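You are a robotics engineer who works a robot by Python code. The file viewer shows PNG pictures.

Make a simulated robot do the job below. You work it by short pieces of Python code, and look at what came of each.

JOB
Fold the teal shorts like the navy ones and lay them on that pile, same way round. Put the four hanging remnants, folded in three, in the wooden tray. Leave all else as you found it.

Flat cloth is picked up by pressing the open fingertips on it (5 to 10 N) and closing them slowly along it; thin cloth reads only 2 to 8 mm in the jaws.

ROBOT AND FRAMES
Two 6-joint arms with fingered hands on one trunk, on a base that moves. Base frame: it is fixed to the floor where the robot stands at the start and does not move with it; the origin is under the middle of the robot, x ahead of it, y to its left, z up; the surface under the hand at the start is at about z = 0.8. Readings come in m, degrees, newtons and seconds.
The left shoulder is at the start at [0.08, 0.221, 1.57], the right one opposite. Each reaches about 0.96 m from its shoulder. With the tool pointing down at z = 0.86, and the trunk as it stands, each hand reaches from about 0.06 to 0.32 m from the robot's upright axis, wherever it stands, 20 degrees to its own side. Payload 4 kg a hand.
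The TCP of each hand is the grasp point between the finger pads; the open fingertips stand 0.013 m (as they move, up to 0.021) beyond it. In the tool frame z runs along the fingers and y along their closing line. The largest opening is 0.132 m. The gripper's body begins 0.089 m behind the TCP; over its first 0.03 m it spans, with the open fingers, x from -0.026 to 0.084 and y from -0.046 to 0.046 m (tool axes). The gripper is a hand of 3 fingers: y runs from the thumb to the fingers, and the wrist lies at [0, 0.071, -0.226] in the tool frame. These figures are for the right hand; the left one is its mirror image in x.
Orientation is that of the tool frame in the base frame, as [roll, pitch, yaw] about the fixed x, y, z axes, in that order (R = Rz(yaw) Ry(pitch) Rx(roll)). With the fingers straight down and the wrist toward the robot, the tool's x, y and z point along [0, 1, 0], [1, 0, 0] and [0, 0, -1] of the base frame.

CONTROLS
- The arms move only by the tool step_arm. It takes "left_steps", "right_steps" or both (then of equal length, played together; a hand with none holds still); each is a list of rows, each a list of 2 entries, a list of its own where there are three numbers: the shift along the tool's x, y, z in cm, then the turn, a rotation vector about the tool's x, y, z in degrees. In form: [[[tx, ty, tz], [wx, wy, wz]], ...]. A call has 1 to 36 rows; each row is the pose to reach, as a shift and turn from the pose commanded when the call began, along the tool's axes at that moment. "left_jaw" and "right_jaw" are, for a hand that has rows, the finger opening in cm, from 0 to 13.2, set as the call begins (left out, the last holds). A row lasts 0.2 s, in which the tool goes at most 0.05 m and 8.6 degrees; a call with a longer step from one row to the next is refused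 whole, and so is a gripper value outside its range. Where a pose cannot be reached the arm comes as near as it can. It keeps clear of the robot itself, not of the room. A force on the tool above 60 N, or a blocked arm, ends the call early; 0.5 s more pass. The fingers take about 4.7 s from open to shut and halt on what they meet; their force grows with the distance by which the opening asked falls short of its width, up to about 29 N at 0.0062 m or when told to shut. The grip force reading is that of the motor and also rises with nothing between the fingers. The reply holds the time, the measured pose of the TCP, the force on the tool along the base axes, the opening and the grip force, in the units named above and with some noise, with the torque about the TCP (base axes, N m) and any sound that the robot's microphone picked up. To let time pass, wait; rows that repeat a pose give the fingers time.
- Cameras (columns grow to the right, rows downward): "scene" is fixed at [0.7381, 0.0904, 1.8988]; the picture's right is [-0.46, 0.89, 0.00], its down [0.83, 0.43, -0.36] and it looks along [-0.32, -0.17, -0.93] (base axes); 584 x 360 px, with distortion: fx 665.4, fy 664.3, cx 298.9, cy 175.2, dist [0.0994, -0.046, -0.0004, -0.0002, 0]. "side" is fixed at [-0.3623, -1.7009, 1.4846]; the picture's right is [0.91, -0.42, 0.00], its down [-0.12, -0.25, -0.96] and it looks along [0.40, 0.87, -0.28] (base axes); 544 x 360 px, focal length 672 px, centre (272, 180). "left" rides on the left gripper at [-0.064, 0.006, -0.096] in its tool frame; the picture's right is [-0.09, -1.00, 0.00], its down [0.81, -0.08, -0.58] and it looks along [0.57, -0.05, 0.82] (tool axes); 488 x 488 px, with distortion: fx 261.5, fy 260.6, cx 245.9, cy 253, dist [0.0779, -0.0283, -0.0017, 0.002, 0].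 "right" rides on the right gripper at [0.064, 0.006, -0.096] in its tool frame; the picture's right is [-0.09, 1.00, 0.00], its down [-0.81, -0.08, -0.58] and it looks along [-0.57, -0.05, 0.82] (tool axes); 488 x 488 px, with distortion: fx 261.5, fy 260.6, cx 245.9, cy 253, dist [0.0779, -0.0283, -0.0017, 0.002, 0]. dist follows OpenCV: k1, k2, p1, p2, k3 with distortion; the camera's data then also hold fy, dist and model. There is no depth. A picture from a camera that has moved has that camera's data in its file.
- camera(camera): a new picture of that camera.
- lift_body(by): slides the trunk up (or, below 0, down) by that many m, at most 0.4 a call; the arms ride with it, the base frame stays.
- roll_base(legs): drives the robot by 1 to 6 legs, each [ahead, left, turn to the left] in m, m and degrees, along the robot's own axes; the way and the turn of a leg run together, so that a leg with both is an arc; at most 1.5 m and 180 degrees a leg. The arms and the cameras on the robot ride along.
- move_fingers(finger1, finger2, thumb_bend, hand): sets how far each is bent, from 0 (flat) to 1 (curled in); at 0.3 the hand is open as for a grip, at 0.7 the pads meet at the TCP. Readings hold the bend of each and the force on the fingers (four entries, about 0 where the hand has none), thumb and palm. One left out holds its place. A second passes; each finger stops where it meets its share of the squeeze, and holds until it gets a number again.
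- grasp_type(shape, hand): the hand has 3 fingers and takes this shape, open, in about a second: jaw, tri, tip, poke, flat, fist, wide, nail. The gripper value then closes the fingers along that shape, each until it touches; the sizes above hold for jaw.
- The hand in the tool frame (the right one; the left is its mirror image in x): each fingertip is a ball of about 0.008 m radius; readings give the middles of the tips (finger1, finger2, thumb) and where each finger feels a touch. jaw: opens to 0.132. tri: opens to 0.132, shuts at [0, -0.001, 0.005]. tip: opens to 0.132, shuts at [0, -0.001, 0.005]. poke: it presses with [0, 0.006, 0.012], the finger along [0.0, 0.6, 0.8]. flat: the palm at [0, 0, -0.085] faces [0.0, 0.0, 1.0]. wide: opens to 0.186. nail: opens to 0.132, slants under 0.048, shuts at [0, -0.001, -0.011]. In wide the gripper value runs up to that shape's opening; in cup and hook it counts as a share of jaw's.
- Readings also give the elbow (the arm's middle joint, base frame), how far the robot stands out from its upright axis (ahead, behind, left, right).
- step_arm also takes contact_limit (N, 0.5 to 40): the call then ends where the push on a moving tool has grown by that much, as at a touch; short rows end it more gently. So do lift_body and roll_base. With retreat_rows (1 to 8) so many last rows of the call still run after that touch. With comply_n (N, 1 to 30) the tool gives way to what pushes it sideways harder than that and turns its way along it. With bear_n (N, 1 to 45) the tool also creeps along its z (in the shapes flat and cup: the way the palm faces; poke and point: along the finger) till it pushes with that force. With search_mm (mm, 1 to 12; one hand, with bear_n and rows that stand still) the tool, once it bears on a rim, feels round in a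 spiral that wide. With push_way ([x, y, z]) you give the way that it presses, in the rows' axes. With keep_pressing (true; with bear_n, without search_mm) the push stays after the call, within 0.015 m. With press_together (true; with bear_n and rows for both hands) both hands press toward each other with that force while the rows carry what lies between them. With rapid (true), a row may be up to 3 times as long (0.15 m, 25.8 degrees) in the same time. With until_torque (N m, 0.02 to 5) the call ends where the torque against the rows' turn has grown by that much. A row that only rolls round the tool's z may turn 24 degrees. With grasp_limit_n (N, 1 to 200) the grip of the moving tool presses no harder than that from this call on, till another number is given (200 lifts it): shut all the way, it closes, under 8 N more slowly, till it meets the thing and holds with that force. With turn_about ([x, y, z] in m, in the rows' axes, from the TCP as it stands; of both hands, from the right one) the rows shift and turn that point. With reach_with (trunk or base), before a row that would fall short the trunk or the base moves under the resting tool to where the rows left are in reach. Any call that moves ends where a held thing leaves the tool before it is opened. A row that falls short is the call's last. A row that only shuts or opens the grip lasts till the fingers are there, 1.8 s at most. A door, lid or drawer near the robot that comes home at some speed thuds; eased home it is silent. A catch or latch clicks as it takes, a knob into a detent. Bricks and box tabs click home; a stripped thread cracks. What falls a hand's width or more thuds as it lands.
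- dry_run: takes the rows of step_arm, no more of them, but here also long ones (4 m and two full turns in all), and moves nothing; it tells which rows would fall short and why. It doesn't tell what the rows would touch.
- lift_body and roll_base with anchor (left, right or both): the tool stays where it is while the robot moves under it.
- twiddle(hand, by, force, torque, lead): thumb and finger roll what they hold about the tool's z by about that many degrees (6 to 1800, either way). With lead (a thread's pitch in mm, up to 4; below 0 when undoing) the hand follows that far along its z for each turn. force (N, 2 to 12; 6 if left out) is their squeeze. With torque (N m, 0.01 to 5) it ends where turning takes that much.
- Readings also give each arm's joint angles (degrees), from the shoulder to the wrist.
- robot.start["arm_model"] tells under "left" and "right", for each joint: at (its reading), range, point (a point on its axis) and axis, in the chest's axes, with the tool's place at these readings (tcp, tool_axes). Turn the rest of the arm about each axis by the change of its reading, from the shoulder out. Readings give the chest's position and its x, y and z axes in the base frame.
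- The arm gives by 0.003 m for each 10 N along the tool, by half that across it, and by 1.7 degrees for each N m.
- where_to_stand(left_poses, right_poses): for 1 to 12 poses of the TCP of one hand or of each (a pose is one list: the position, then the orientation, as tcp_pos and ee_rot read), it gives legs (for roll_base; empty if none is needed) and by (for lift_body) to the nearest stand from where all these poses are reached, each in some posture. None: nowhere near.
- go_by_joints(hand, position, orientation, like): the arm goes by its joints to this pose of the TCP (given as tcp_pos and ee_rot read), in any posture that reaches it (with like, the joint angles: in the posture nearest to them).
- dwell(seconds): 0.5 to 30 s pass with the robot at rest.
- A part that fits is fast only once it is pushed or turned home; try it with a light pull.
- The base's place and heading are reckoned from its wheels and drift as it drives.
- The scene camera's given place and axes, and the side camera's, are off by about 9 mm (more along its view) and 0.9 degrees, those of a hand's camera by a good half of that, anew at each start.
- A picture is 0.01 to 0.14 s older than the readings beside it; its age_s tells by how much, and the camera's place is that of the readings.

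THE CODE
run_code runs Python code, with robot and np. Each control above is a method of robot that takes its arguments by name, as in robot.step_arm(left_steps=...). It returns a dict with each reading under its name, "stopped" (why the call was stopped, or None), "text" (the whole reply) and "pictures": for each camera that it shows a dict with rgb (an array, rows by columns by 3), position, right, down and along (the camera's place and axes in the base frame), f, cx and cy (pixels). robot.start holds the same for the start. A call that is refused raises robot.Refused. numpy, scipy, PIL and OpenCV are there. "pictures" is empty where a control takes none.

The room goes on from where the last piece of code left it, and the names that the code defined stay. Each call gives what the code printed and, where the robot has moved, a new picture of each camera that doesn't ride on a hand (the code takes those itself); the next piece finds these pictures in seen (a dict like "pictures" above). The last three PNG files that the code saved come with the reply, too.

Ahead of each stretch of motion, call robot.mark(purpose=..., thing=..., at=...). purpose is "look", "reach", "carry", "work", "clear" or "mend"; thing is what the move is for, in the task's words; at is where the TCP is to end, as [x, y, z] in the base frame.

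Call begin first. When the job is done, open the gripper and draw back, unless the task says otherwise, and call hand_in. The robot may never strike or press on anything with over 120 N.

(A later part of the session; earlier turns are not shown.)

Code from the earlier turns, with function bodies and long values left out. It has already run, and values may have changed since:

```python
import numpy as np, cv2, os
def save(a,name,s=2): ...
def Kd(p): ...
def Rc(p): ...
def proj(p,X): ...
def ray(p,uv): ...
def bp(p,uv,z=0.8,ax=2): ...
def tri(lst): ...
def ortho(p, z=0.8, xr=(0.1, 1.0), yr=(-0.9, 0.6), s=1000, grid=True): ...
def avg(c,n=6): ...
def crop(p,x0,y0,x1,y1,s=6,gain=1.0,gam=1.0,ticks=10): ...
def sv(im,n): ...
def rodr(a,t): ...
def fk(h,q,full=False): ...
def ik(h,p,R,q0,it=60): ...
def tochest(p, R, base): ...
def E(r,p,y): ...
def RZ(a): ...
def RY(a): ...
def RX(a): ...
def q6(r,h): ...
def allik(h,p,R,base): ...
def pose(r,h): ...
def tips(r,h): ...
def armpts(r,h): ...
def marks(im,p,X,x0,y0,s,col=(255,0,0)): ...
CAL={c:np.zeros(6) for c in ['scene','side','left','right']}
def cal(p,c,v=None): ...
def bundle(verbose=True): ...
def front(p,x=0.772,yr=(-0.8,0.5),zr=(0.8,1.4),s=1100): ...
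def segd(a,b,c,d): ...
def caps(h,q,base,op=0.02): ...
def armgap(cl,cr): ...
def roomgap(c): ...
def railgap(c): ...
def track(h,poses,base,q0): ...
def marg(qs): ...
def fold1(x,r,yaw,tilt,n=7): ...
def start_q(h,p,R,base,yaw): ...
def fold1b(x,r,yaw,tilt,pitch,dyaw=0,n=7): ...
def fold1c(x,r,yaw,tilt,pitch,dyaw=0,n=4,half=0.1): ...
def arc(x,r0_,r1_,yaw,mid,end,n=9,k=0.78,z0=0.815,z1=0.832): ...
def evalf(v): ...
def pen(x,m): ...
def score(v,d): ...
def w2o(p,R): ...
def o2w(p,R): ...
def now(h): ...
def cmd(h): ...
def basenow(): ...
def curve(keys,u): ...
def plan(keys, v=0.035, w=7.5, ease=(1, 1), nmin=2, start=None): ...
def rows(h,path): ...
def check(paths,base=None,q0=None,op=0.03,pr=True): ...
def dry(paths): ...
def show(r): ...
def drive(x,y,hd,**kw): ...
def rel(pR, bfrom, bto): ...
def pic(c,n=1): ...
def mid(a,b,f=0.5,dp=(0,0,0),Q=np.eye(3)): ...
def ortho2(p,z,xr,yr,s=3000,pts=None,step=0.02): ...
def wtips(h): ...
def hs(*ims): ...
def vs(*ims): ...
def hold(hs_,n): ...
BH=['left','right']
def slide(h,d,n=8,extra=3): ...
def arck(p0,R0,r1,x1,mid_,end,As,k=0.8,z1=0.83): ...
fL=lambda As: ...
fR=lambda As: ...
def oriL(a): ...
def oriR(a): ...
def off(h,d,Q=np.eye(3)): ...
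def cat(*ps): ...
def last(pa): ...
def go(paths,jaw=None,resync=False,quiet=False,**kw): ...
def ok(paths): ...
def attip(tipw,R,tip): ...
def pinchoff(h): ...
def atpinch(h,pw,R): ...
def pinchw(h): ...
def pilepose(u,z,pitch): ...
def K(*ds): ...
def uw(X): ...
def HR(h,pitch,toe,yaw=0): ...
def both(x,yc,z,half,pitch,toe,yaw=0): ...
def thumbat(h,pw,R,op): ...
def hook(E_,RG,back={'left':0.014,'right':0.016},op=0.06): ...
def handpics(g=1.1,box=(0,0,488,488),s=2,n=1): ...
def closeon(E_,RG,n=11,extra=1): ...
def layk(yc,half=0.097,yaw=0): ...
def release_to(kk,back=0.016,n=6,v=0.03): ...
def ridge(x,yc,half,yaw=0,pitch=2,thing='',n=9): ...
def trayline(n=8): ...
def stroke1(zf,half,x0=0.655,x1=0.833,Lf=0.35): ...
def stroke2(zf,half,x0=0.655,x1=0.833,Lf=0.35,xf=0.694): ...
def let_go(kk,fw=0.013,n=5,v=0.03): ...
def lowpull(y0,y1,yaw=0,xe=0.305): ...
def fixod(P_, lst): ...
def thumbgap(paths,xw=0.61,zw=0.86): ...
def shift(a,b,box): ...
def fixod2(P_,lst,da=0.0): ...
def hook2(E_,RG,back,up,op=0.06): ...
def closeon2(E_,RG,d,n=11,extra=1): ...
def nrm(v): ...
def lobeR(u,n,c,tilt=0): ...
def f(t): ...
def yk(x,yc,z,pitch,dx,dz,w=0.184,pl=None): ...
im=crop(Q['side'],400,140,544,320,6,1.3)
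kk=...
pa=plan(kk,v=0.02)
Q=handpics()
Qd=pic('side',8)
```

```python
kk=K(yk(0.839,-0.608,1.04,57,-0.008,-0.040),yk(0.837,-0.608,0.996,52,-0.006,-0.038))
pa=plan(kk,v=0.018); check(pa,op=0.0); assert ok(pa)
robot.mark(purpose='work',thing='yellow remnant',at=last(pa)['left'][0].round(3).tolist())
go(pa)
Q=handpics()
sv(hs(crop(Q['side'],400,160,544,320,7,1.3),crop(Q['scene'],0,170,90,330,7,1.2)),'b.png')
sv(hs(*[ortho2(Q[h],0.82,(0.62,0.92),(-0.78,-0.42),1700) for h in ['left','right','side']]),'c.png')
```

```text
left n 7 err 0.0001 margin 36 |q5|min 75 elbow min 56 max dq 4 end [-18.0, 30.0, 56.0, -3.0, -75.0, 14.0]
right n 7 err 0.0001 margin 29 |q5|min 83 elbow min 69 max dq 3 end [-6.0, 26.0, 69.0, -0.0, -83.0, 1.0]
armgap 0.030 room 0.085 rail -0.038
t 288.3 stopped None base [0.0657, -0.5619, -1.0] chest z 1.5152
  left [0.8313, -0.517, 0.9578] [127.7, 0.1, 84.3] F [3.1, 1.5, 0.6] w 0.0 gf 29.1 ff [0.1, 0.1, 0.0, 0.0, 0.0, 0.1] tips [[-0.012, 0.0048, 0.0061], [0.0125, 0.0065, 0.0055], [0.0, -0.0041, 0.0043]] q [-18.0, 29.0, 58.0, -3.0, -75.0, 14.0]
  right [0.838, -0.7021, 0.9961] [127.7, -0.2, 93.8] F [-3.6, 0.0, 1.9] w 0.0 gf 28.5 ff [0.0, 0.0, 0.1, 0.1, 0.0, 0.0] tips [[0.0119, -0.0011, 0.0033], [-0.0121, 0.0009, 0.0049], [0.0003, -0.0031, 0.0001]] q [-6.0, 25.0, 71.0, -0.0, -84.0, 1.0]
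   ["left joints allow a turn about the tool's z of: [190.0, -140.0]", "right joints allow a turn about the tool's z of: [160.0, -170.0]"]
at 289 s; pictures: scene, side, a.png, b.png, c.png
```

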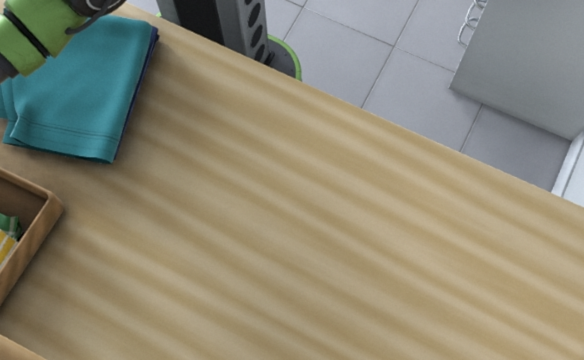

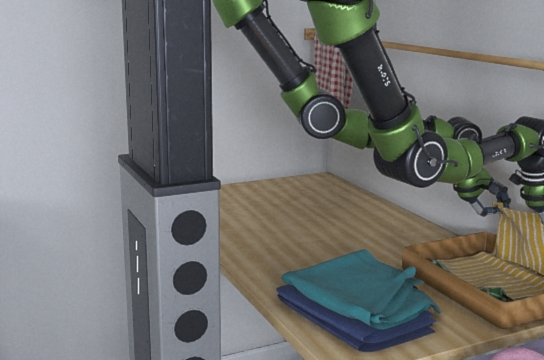

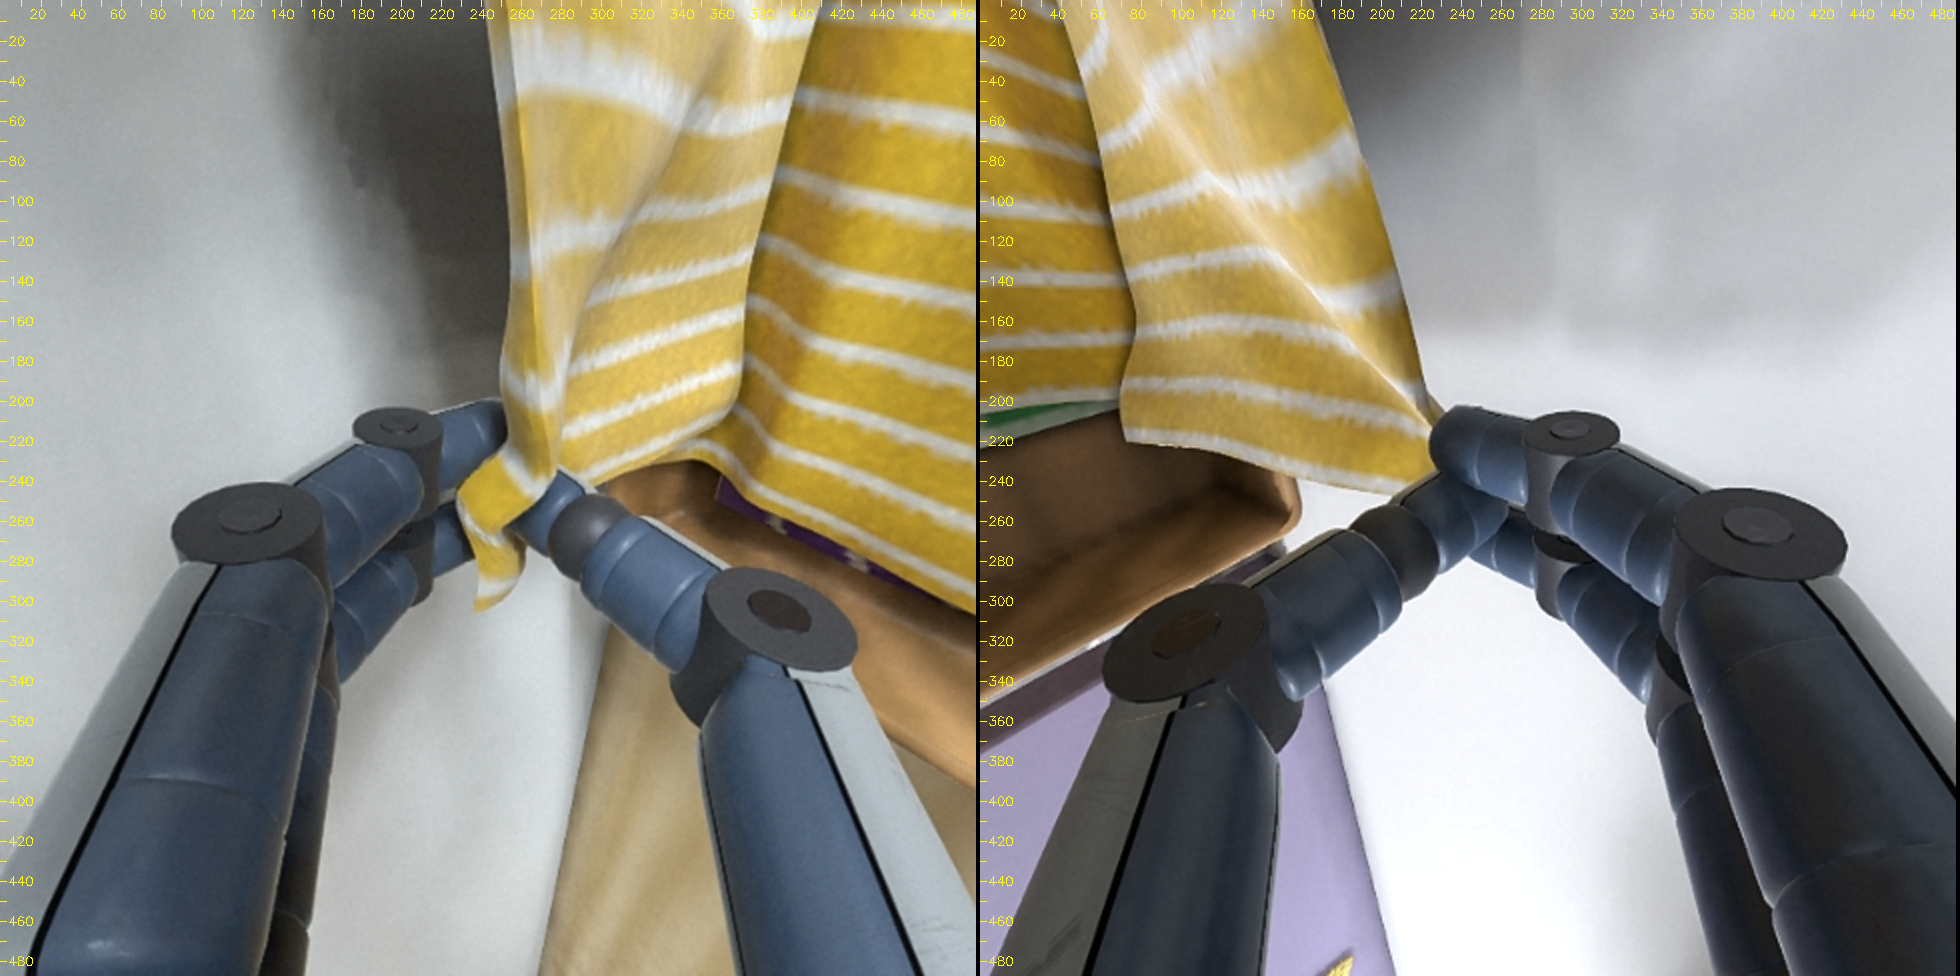

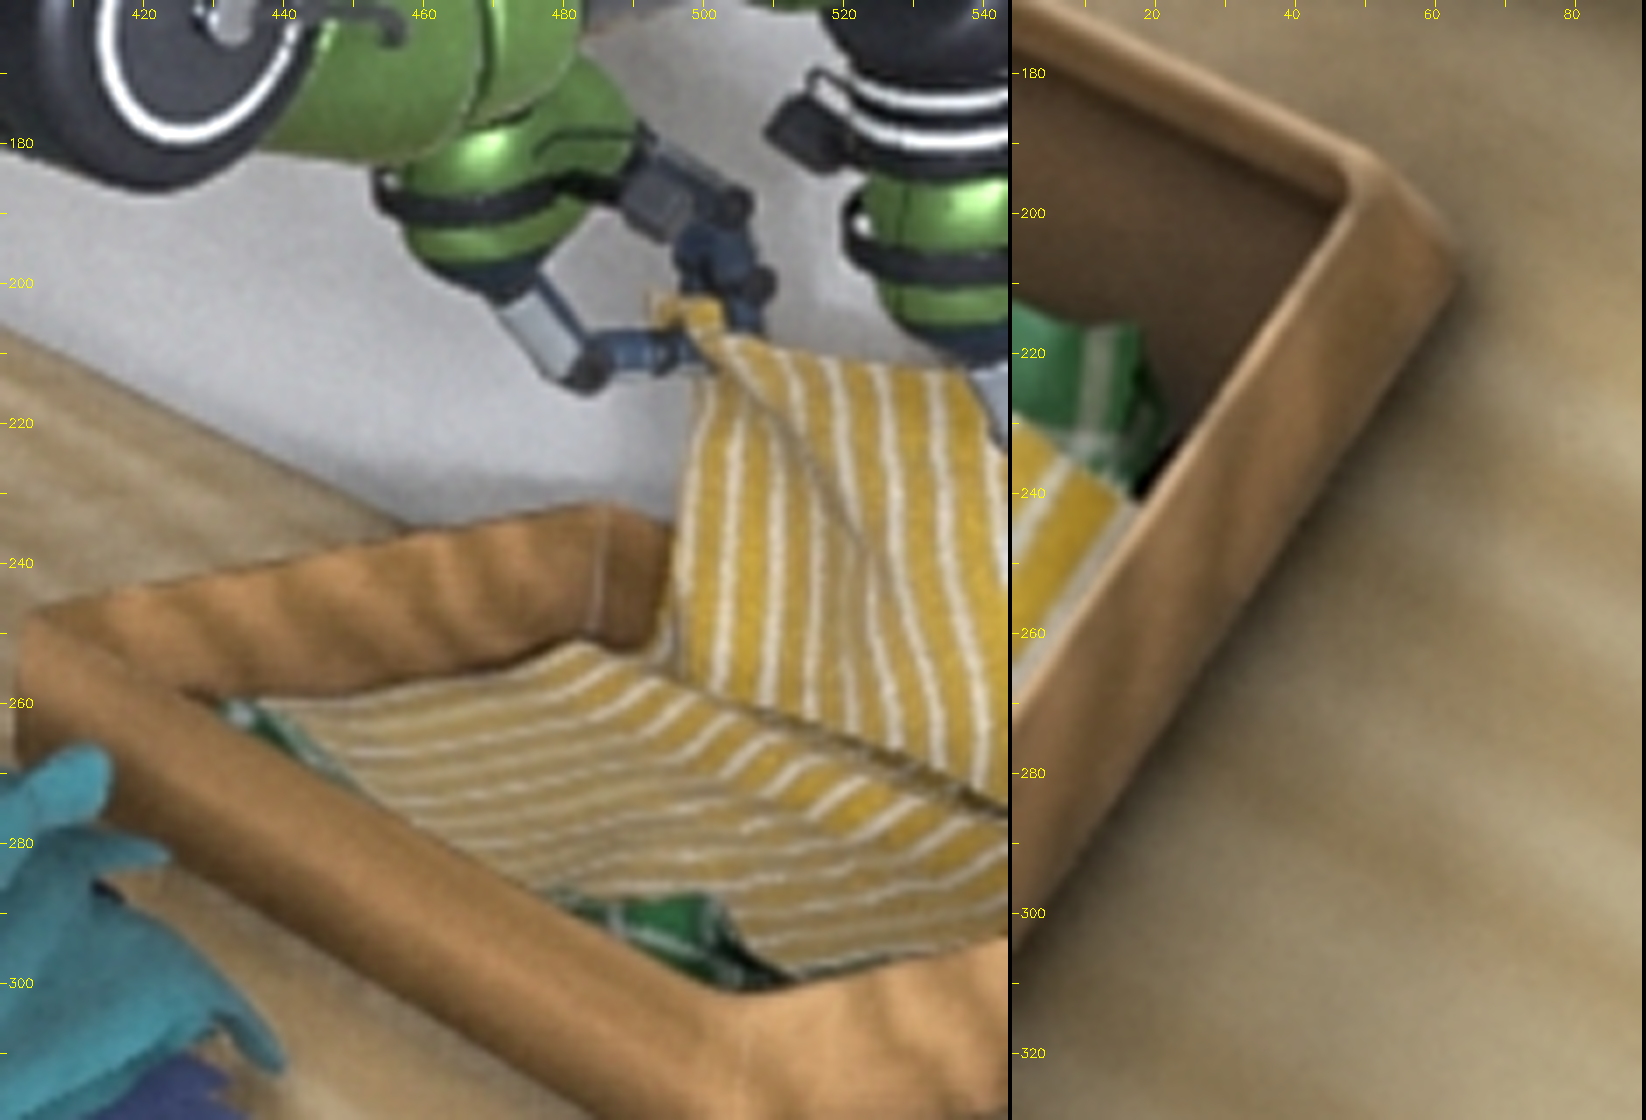

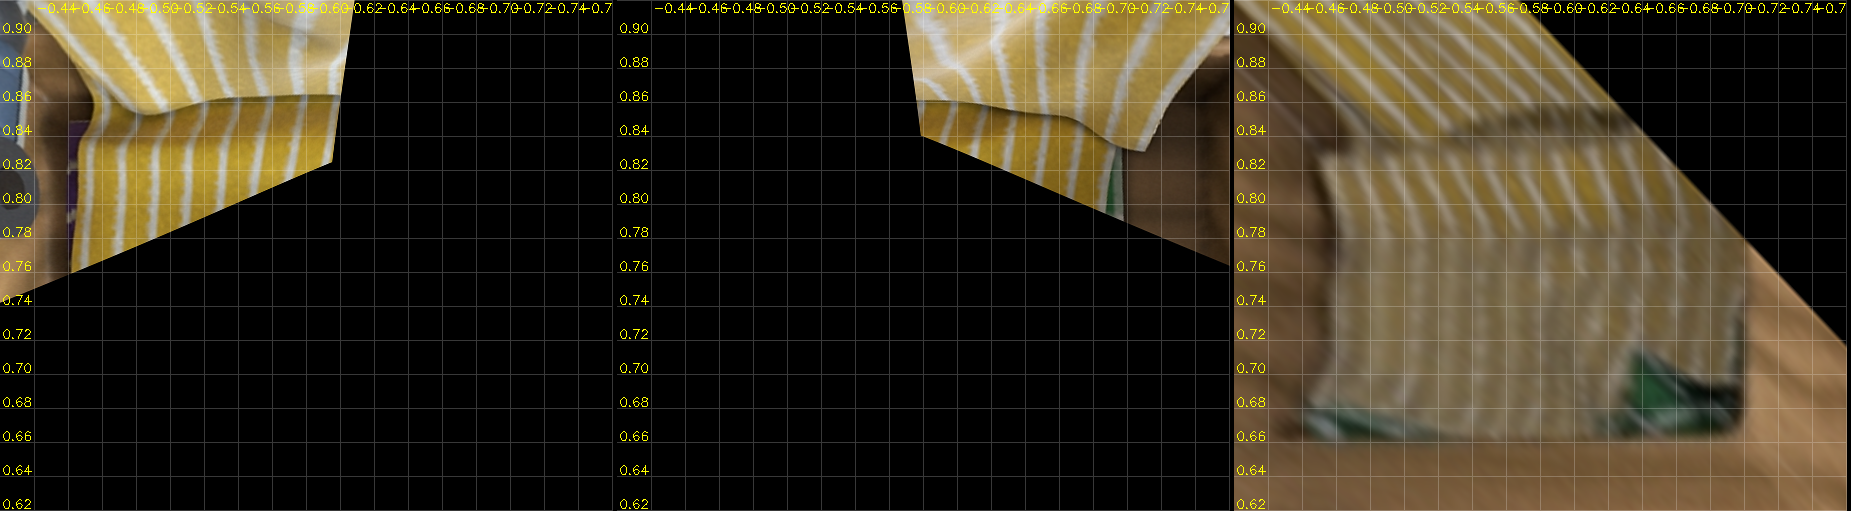

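```python
kk=K(yk(0.835,-0.594,0.993,51,-0.006,-0.037),yk(0.822,-0.588,0.972,49,-0.003,-0.033),yk(0.775,-0.587,0.921,43,0.006,-0.024),yk(0.722,-0.587,0.872,34,0.018,-0.011,w=0.186,pl=36),yk(0.685,-0.587,0.847,24,0.028,0.0,w=0.186,pl=28))
pa=plan(kk,v=0.017); check(pa,op=0.0); print(thumbgap(pa,0.605)); print([round(float(np.linalg.norm(a[0]-b[0])),3) for a,b in zip(pa['left'],pa['right'])]); assert ok(pa)
robot.mark(purpose='work',thing='yellow remnant',at=last(pa)['left'][0].round(3).tolist())
go(pa)
Q=handpics()
sv(hs(crop(Q['side'],400,200,544,320,8,1.3),crop(Q['scene'],0,170,90,290,8,1.2)),'b.png')
sv(hs(*[ortho2(Q[h],0.826,(0.58,0.90),(-0.78,-0.42),2500,pts=wtips(h)) for h in ['left','right']]),'c.png')
```

```text
left n 16 err 0.0002 margin 28 |q5|min 75 elbow min 47 max dq 2 end [-18.0, 28.0, 47.0, 3.0, -87.0, 12.0]
right n 16 err 0.0002 margin 19 |q5|min 84 elbow min 58 max dq 2 end [-10.0, 21.0, 58.0, 1.0, -96.0, 5.0]
armgap 0.017 room 0.085 rail -0.038
0.02400451442309125
[0.188, 0.188, 0.187, 0.187, 0.186, 0.186, 0.186, 0.186, 0.186, 0.186, 0.187, 0.187, 0.187, 0.188, 0.188, 0.188]
t 292.8 stopped None base [0.0657, -0.5619, -1.0] chest z 1.5152
  left [0.7135, -0.495, 0.8468] [151.7, 0.1, 84.2] F [2.5, 0.3, 0.6] w 0.0 gf 28.8 ff [0.0, 0.1, 0.1, 0.1, 0.0, 0.0] tips [[-0.012, 0.0048, 0.0061], [0.0125, 0.0065, 0.0055], [-0.0011, -0.0036, 0.0033]] q [-18.0, 27.0, 50.0, 3.0, -88.0, 13.0]
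  right [0.6852, -0.6815, 0.8464] [156.0, 0.0, 93.9] F [-1.1, -0.4, 1.0] w 0.0 gf 28.7 ff [0.0, 0.0, 0.1, 0.1, 0.0, 0.0] tips [[0.0124, -0.0026, 0.0023], [-0.0119, -0.0016, 0.005], [-0.0002, -0.0007, -0.0003]] q [-10.0, 21.0, 60.0, 1.0, -96.0, 5.0]
   ["left joints allow a turn about the tool's z of: [180.0, -150.0]", "right joints allow a turn about the tool's z of: [160.0, -170.0]"]
at 293 s; pictures: scene, side, a.png, b.png, c.png
```

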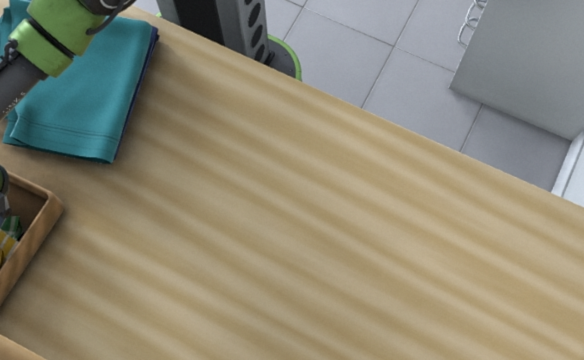

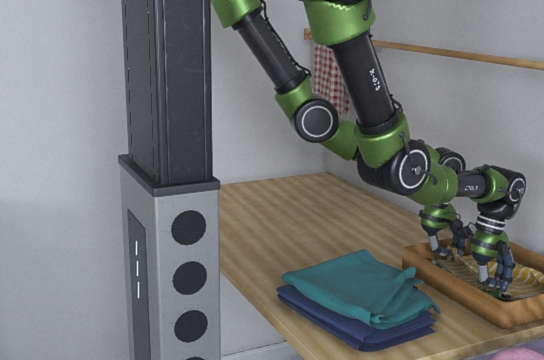

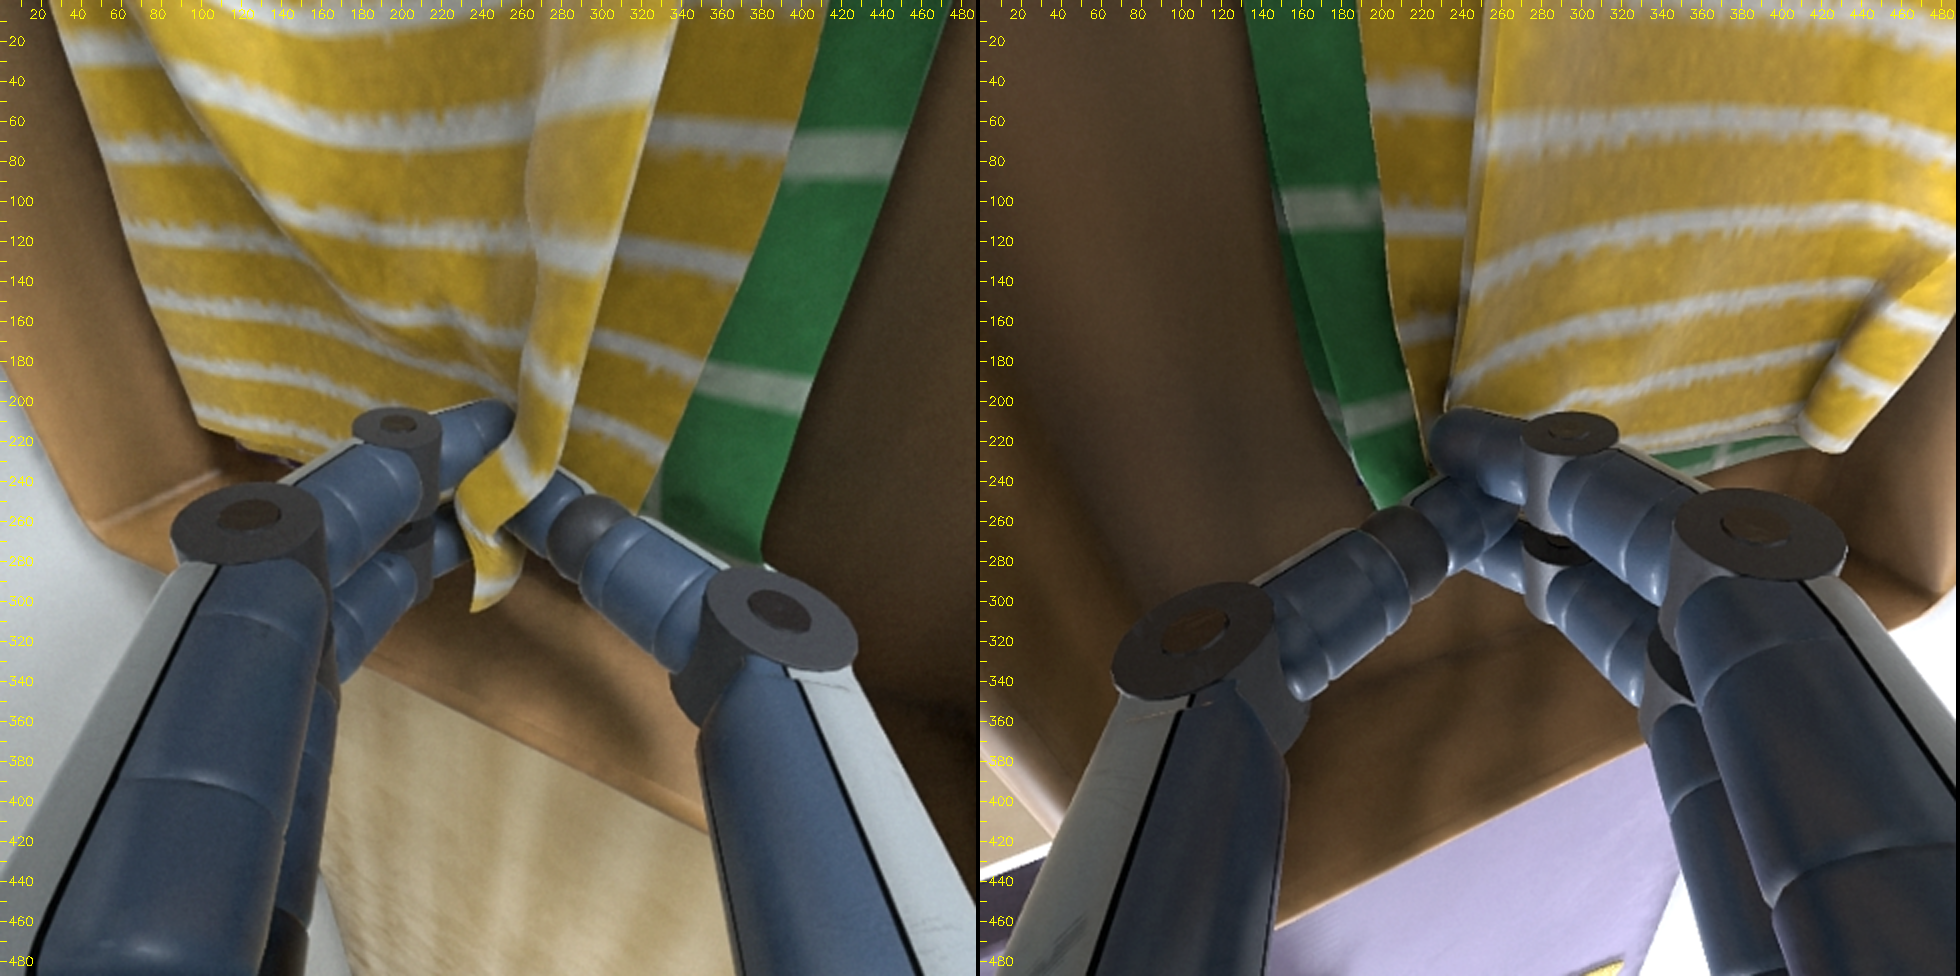

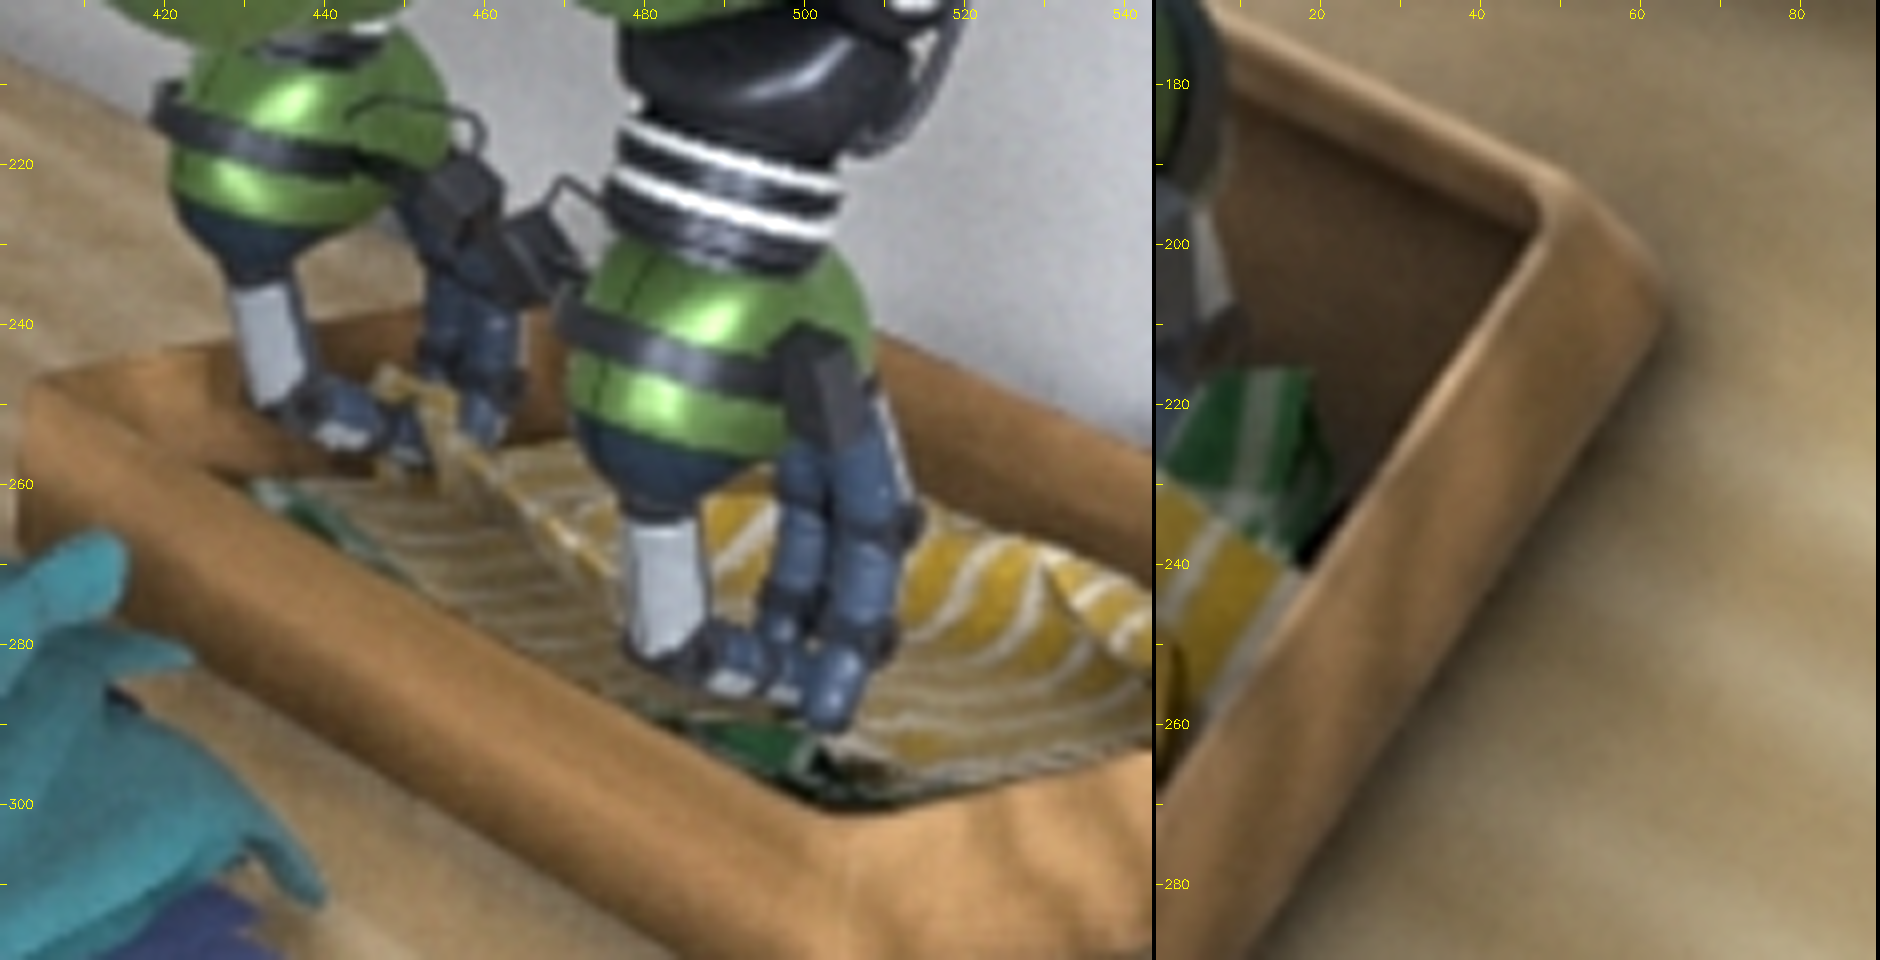

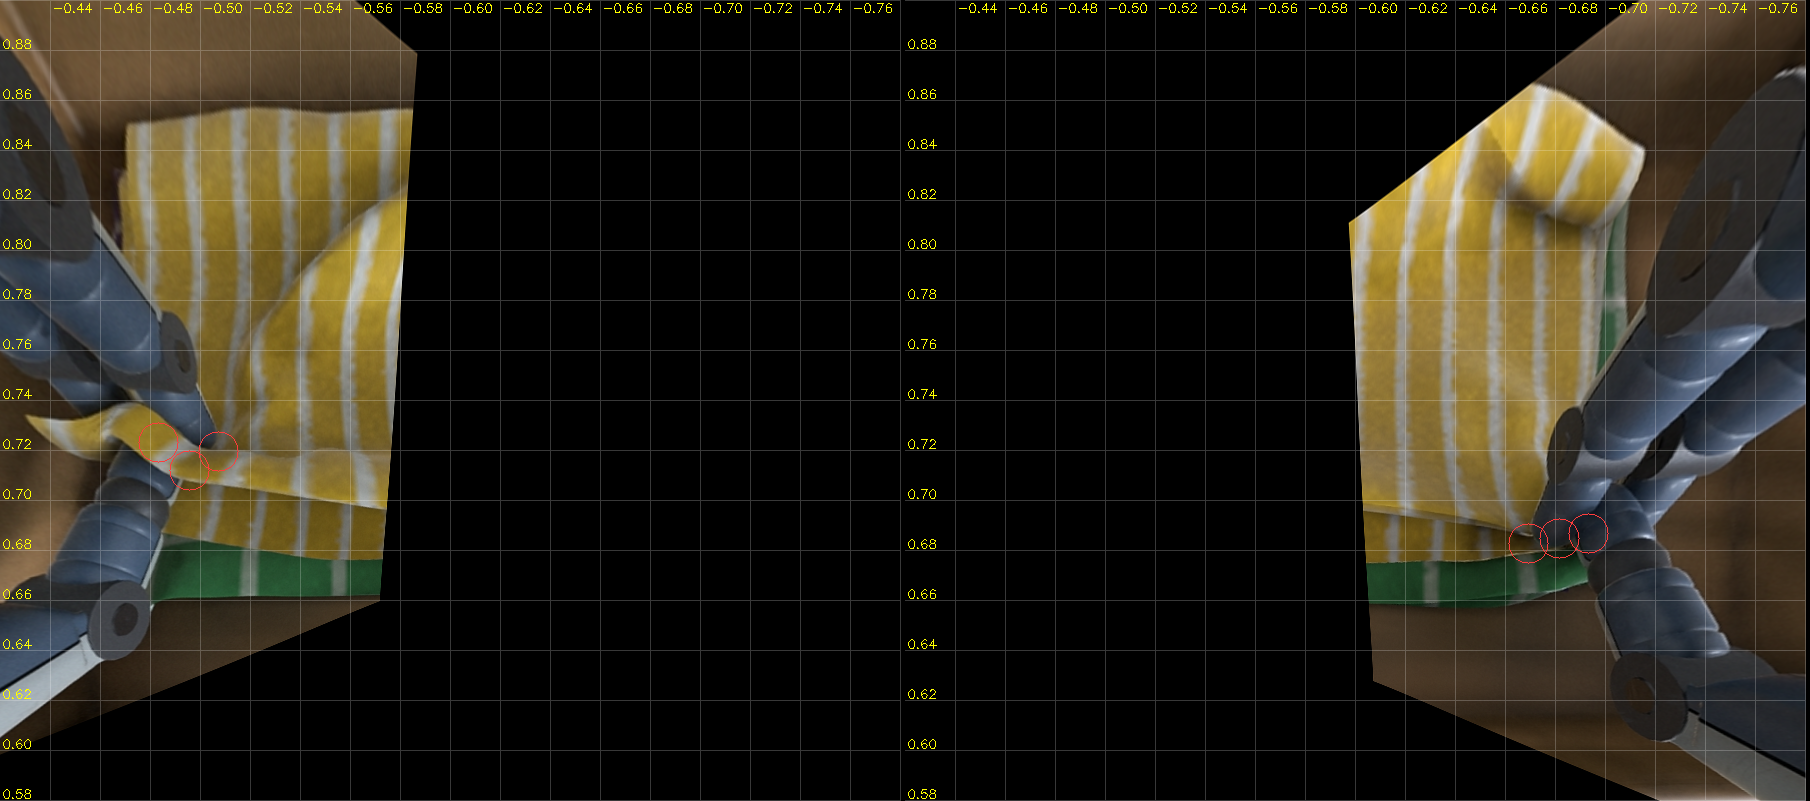

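```python
import inspect
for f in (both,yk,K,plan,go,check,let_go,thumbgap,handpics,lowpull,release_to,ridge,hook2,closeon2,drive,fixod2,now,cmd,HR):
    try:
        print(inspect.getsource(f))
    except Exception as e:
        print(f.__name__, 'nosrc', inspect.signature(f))
P=handpics()
print(now())
```

```text
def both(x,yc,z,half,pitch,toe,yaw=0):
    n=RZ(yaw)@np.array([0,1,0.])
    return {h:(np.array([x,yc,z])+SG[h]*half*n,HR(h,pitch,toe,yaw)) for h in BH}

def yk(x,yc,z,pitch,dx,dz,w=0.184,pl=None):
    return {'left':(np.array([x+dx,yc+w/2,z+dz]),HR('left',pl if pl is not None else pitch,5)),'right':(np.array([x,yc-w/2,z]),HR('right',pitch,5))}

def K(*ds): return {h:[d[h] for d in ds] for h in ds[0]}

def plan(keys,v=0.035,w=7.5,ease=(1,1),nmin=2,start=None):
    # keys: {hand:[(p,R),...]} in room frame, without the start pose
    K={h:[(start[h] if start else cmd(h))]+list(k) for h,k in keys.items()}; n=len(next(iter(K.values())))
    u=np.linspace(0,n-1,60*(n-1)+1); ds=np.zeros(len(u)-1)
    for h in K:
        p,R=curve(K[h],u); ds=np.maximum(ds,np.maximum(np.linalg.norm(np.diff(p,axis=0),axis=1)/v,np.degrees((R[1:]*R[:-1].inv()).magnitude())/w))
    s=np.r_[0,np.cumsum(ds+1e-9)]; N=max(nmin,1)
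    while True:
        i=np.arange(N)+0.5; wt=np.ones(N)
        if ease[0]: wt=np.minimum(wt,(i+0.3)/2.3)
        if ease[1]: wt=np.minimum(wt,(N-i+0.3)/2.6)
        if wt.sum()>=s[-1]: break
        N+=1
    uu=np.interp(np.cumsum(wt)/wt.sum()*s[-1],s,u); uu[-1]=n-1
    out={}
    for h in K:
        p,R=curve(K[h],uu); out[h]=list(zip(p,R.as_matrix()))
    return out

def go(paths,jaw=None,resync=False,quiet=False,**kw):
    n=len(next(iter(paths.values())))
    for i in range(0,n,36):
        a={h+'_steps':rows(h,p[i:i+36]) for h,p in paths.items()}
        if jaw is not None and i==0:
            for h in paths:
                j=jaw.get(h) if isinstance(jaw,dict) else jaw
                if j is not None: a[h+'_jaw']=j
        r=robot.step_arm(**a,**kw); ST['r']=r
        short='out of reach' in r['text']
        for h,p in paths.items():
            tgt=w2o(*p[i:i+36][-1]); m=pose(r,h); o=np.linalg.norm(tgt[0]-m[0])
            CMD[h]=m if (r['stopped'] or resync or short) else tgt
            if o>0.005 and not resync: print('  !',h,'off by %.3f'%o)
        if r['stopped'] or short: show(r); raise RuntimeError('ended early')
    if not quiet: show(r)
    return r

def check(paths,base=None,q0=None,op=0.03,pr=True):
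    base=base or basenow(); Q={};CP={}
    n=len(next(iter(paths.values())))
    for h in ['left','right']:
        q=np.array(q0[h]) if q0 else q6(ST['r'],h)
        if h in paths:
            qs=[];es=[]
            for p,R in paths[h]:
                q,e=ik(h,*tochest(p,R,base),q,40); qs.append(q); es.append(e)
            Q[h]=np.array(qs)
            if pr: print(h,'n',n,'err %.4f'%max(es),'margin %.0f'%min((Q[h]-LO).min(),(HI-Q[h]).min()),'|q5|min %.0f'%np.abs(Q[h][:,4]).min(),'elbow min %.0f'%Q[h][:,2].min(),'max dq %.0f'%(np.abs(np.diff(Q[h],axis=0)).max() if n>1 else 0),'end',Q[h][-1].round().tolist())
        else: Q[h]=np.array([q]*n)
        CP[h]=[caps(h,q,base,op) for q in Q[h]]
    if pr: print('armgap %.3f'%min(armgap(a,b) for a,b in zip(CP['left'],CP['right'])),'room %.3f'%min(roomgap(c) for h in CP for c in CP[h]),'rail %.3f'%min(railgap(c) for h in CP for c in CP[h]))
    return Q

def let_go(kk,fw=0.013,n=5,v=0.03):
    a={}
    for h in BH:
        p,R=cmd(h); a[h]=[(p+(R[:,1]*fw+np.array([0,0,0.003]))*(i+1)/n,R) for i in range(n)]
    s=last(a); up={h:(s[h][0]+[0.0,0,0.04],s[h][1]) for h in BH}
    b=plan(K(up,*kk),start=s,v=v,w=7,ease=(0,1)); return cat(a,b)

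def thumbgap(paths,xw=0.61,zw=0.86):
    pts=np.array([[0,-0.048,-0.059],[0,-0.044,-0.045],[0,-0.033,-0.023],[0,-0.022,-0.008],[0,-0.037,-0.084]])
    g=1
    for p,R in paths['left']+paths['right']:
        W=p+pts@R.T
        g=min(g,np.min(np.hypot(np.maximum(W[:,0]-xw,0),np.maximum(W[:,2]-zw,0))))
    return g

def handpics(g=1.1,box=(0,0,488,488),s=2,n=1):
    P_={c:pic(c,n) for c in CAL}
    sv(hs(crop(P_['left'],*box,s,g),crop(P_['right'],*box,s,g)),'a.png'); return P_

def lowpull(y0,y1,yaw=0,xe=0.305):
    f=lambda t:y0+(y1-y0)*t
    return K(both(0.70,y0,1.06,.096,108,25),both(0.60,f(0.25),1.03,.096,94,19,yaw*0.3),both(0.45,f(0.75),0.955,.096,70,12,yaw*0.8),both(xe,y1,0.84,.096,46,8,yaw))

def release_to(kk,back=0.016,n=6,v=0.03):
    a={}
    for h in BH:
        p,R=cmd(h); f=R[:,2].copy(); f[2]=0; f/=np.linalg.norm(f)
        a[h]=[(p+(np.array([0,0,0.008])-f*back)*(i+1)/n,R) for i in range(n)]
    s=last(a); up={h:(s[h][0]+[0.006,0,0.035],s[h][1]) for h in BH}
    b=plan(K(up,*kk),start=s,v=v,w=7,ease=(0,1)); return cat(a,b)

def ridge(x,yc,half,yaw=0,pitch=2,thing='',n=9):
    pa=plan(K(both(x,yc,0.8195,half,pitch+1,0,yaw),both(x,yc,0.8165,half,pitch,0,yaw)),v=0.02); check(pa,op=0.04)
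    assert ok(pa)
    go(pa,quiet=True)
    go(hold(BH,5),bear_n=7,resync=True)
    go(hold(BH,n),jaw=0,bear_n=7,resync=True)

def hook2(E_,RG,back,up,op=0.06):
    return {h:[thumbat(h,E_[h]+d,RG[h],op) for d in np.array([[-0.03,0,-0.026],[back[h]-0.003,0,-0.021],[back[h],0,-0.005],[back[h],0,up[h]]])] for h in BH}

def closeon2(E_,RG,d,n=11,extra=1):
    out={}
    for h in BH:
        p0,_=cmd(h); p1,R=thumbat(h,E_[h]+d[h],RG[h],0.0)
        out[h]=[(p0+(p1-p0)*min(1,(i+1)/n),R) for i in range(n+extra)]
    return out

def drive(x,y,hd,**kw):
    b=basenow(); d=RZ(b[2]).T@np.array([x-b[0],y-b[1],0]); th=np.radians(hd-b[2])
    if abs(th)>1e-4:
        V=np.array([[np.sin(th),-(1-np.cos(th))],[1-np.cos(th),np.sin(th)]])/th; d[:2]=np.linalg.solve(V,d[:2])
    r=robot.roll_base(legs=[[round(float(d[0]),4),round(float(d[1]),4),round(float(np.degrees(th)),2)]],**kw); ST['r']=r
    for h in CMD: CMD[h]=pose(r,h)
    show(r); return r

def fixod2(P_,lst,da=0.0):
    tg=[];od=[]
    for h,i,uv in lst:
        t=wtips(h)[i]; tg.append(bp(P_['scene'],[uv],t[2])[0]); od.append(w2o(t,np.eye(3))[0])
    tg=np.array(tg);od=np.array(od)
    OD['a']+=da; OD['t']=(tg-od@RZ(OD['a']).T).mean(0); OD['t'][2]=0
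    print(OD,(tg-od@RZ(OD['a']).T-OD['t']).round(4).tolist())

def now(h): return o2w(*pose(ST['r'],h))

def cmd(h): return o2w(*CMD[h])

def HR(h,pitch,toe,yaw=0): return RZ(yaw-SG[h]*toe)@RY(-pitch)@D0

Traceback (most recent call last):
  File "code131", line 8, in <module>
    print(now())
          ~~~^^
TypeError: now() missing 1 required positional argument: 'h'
at 293 s; pictures: a.png
```

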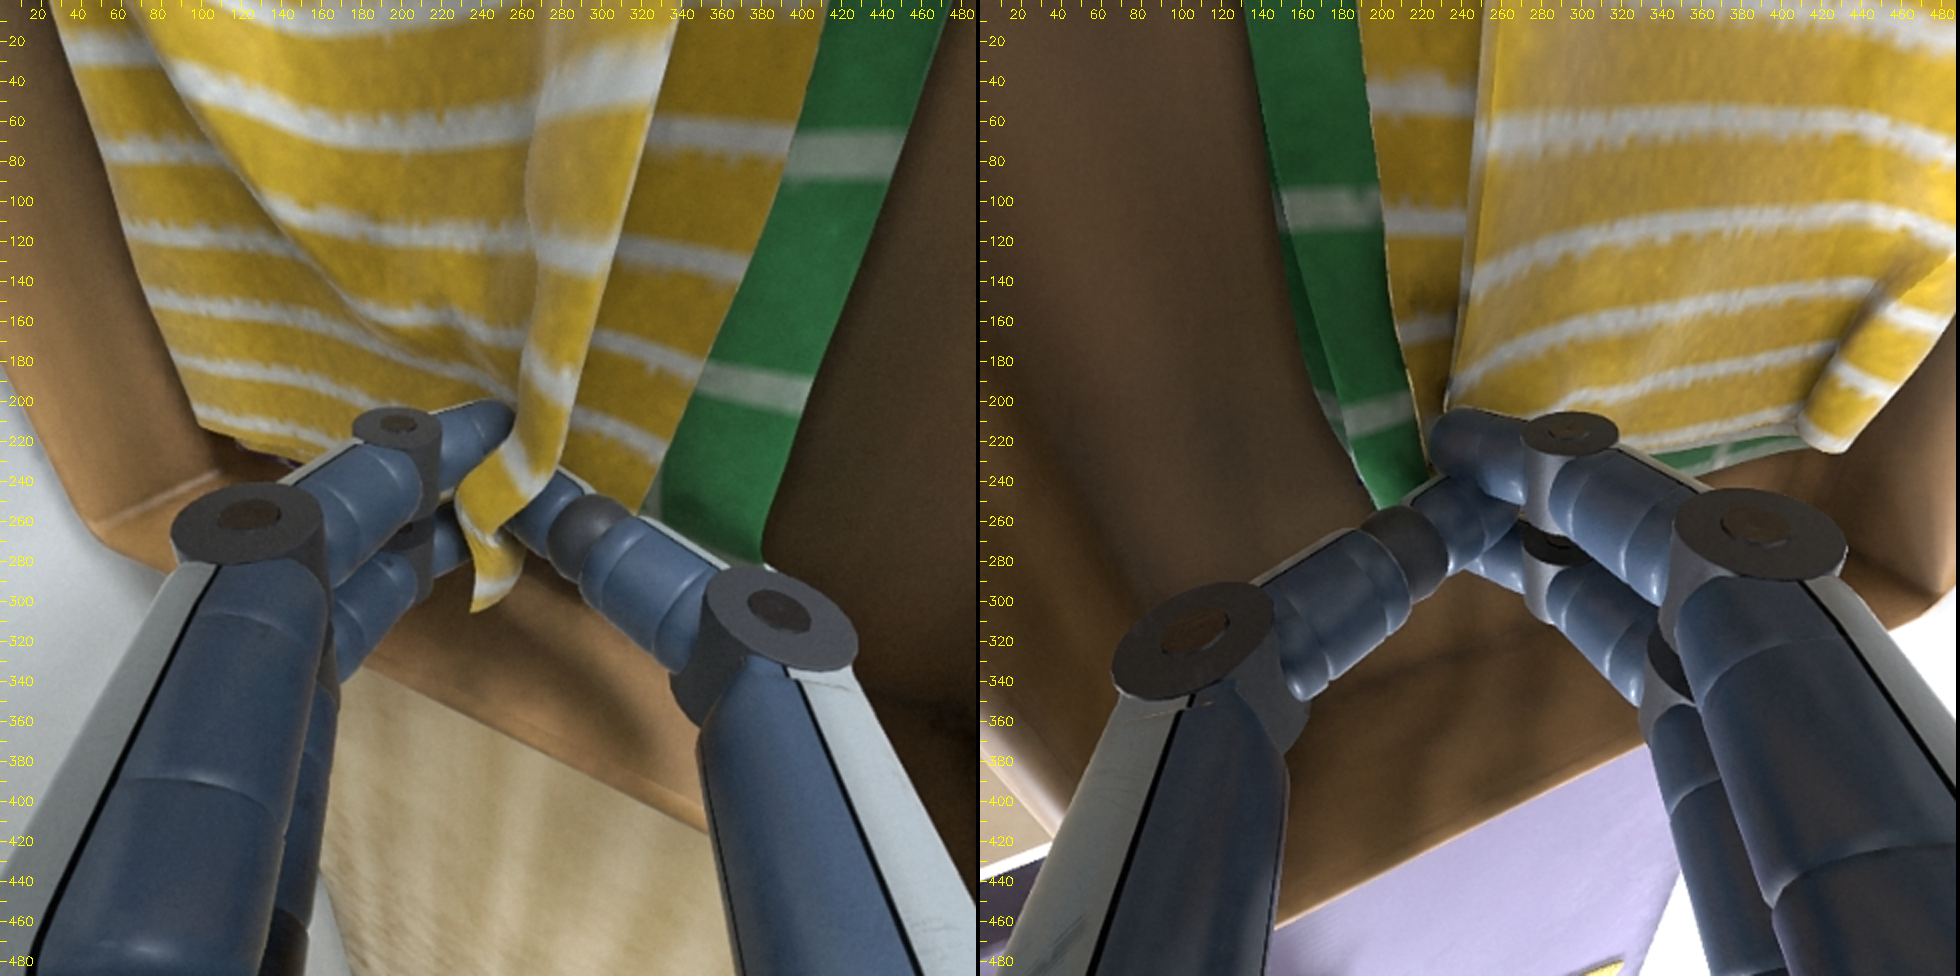

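```python
for h in BH: print(h,now(h)[0].round(4),cmd(h)[0].round(4),wtips(h).round(4).tolist())
print(basenow())
sv(crop(P['scene'],0,0,584,360,3,1.0),'b.png')
sv(crop(P['side'],0,0,544,360,3,1.0),'c.png')
```

```text
left [ 0.7135 -0.495   0.8468] [ 0.713 -0.494  0.847] [[0.7195, -0.5076, 0.8437], [0.7228, -0.4833, 0.845], [0.7118, -0.496, 0.8422]]
right [ 0.6852 -0.6815  0.8464] [ 0.685 -0.68   0.847] [[0.6827, -0.6692, 0.8432], [0.6867, -0.6933, 0.8412], [0.6844, -0.6817, 0.8464]]
(np.float64(0.08394005716411185), np.float64(-0.5500913376317403), -0.09999999999999998, 1.5152)
at 293 s; pictures: b.png, c.png
```

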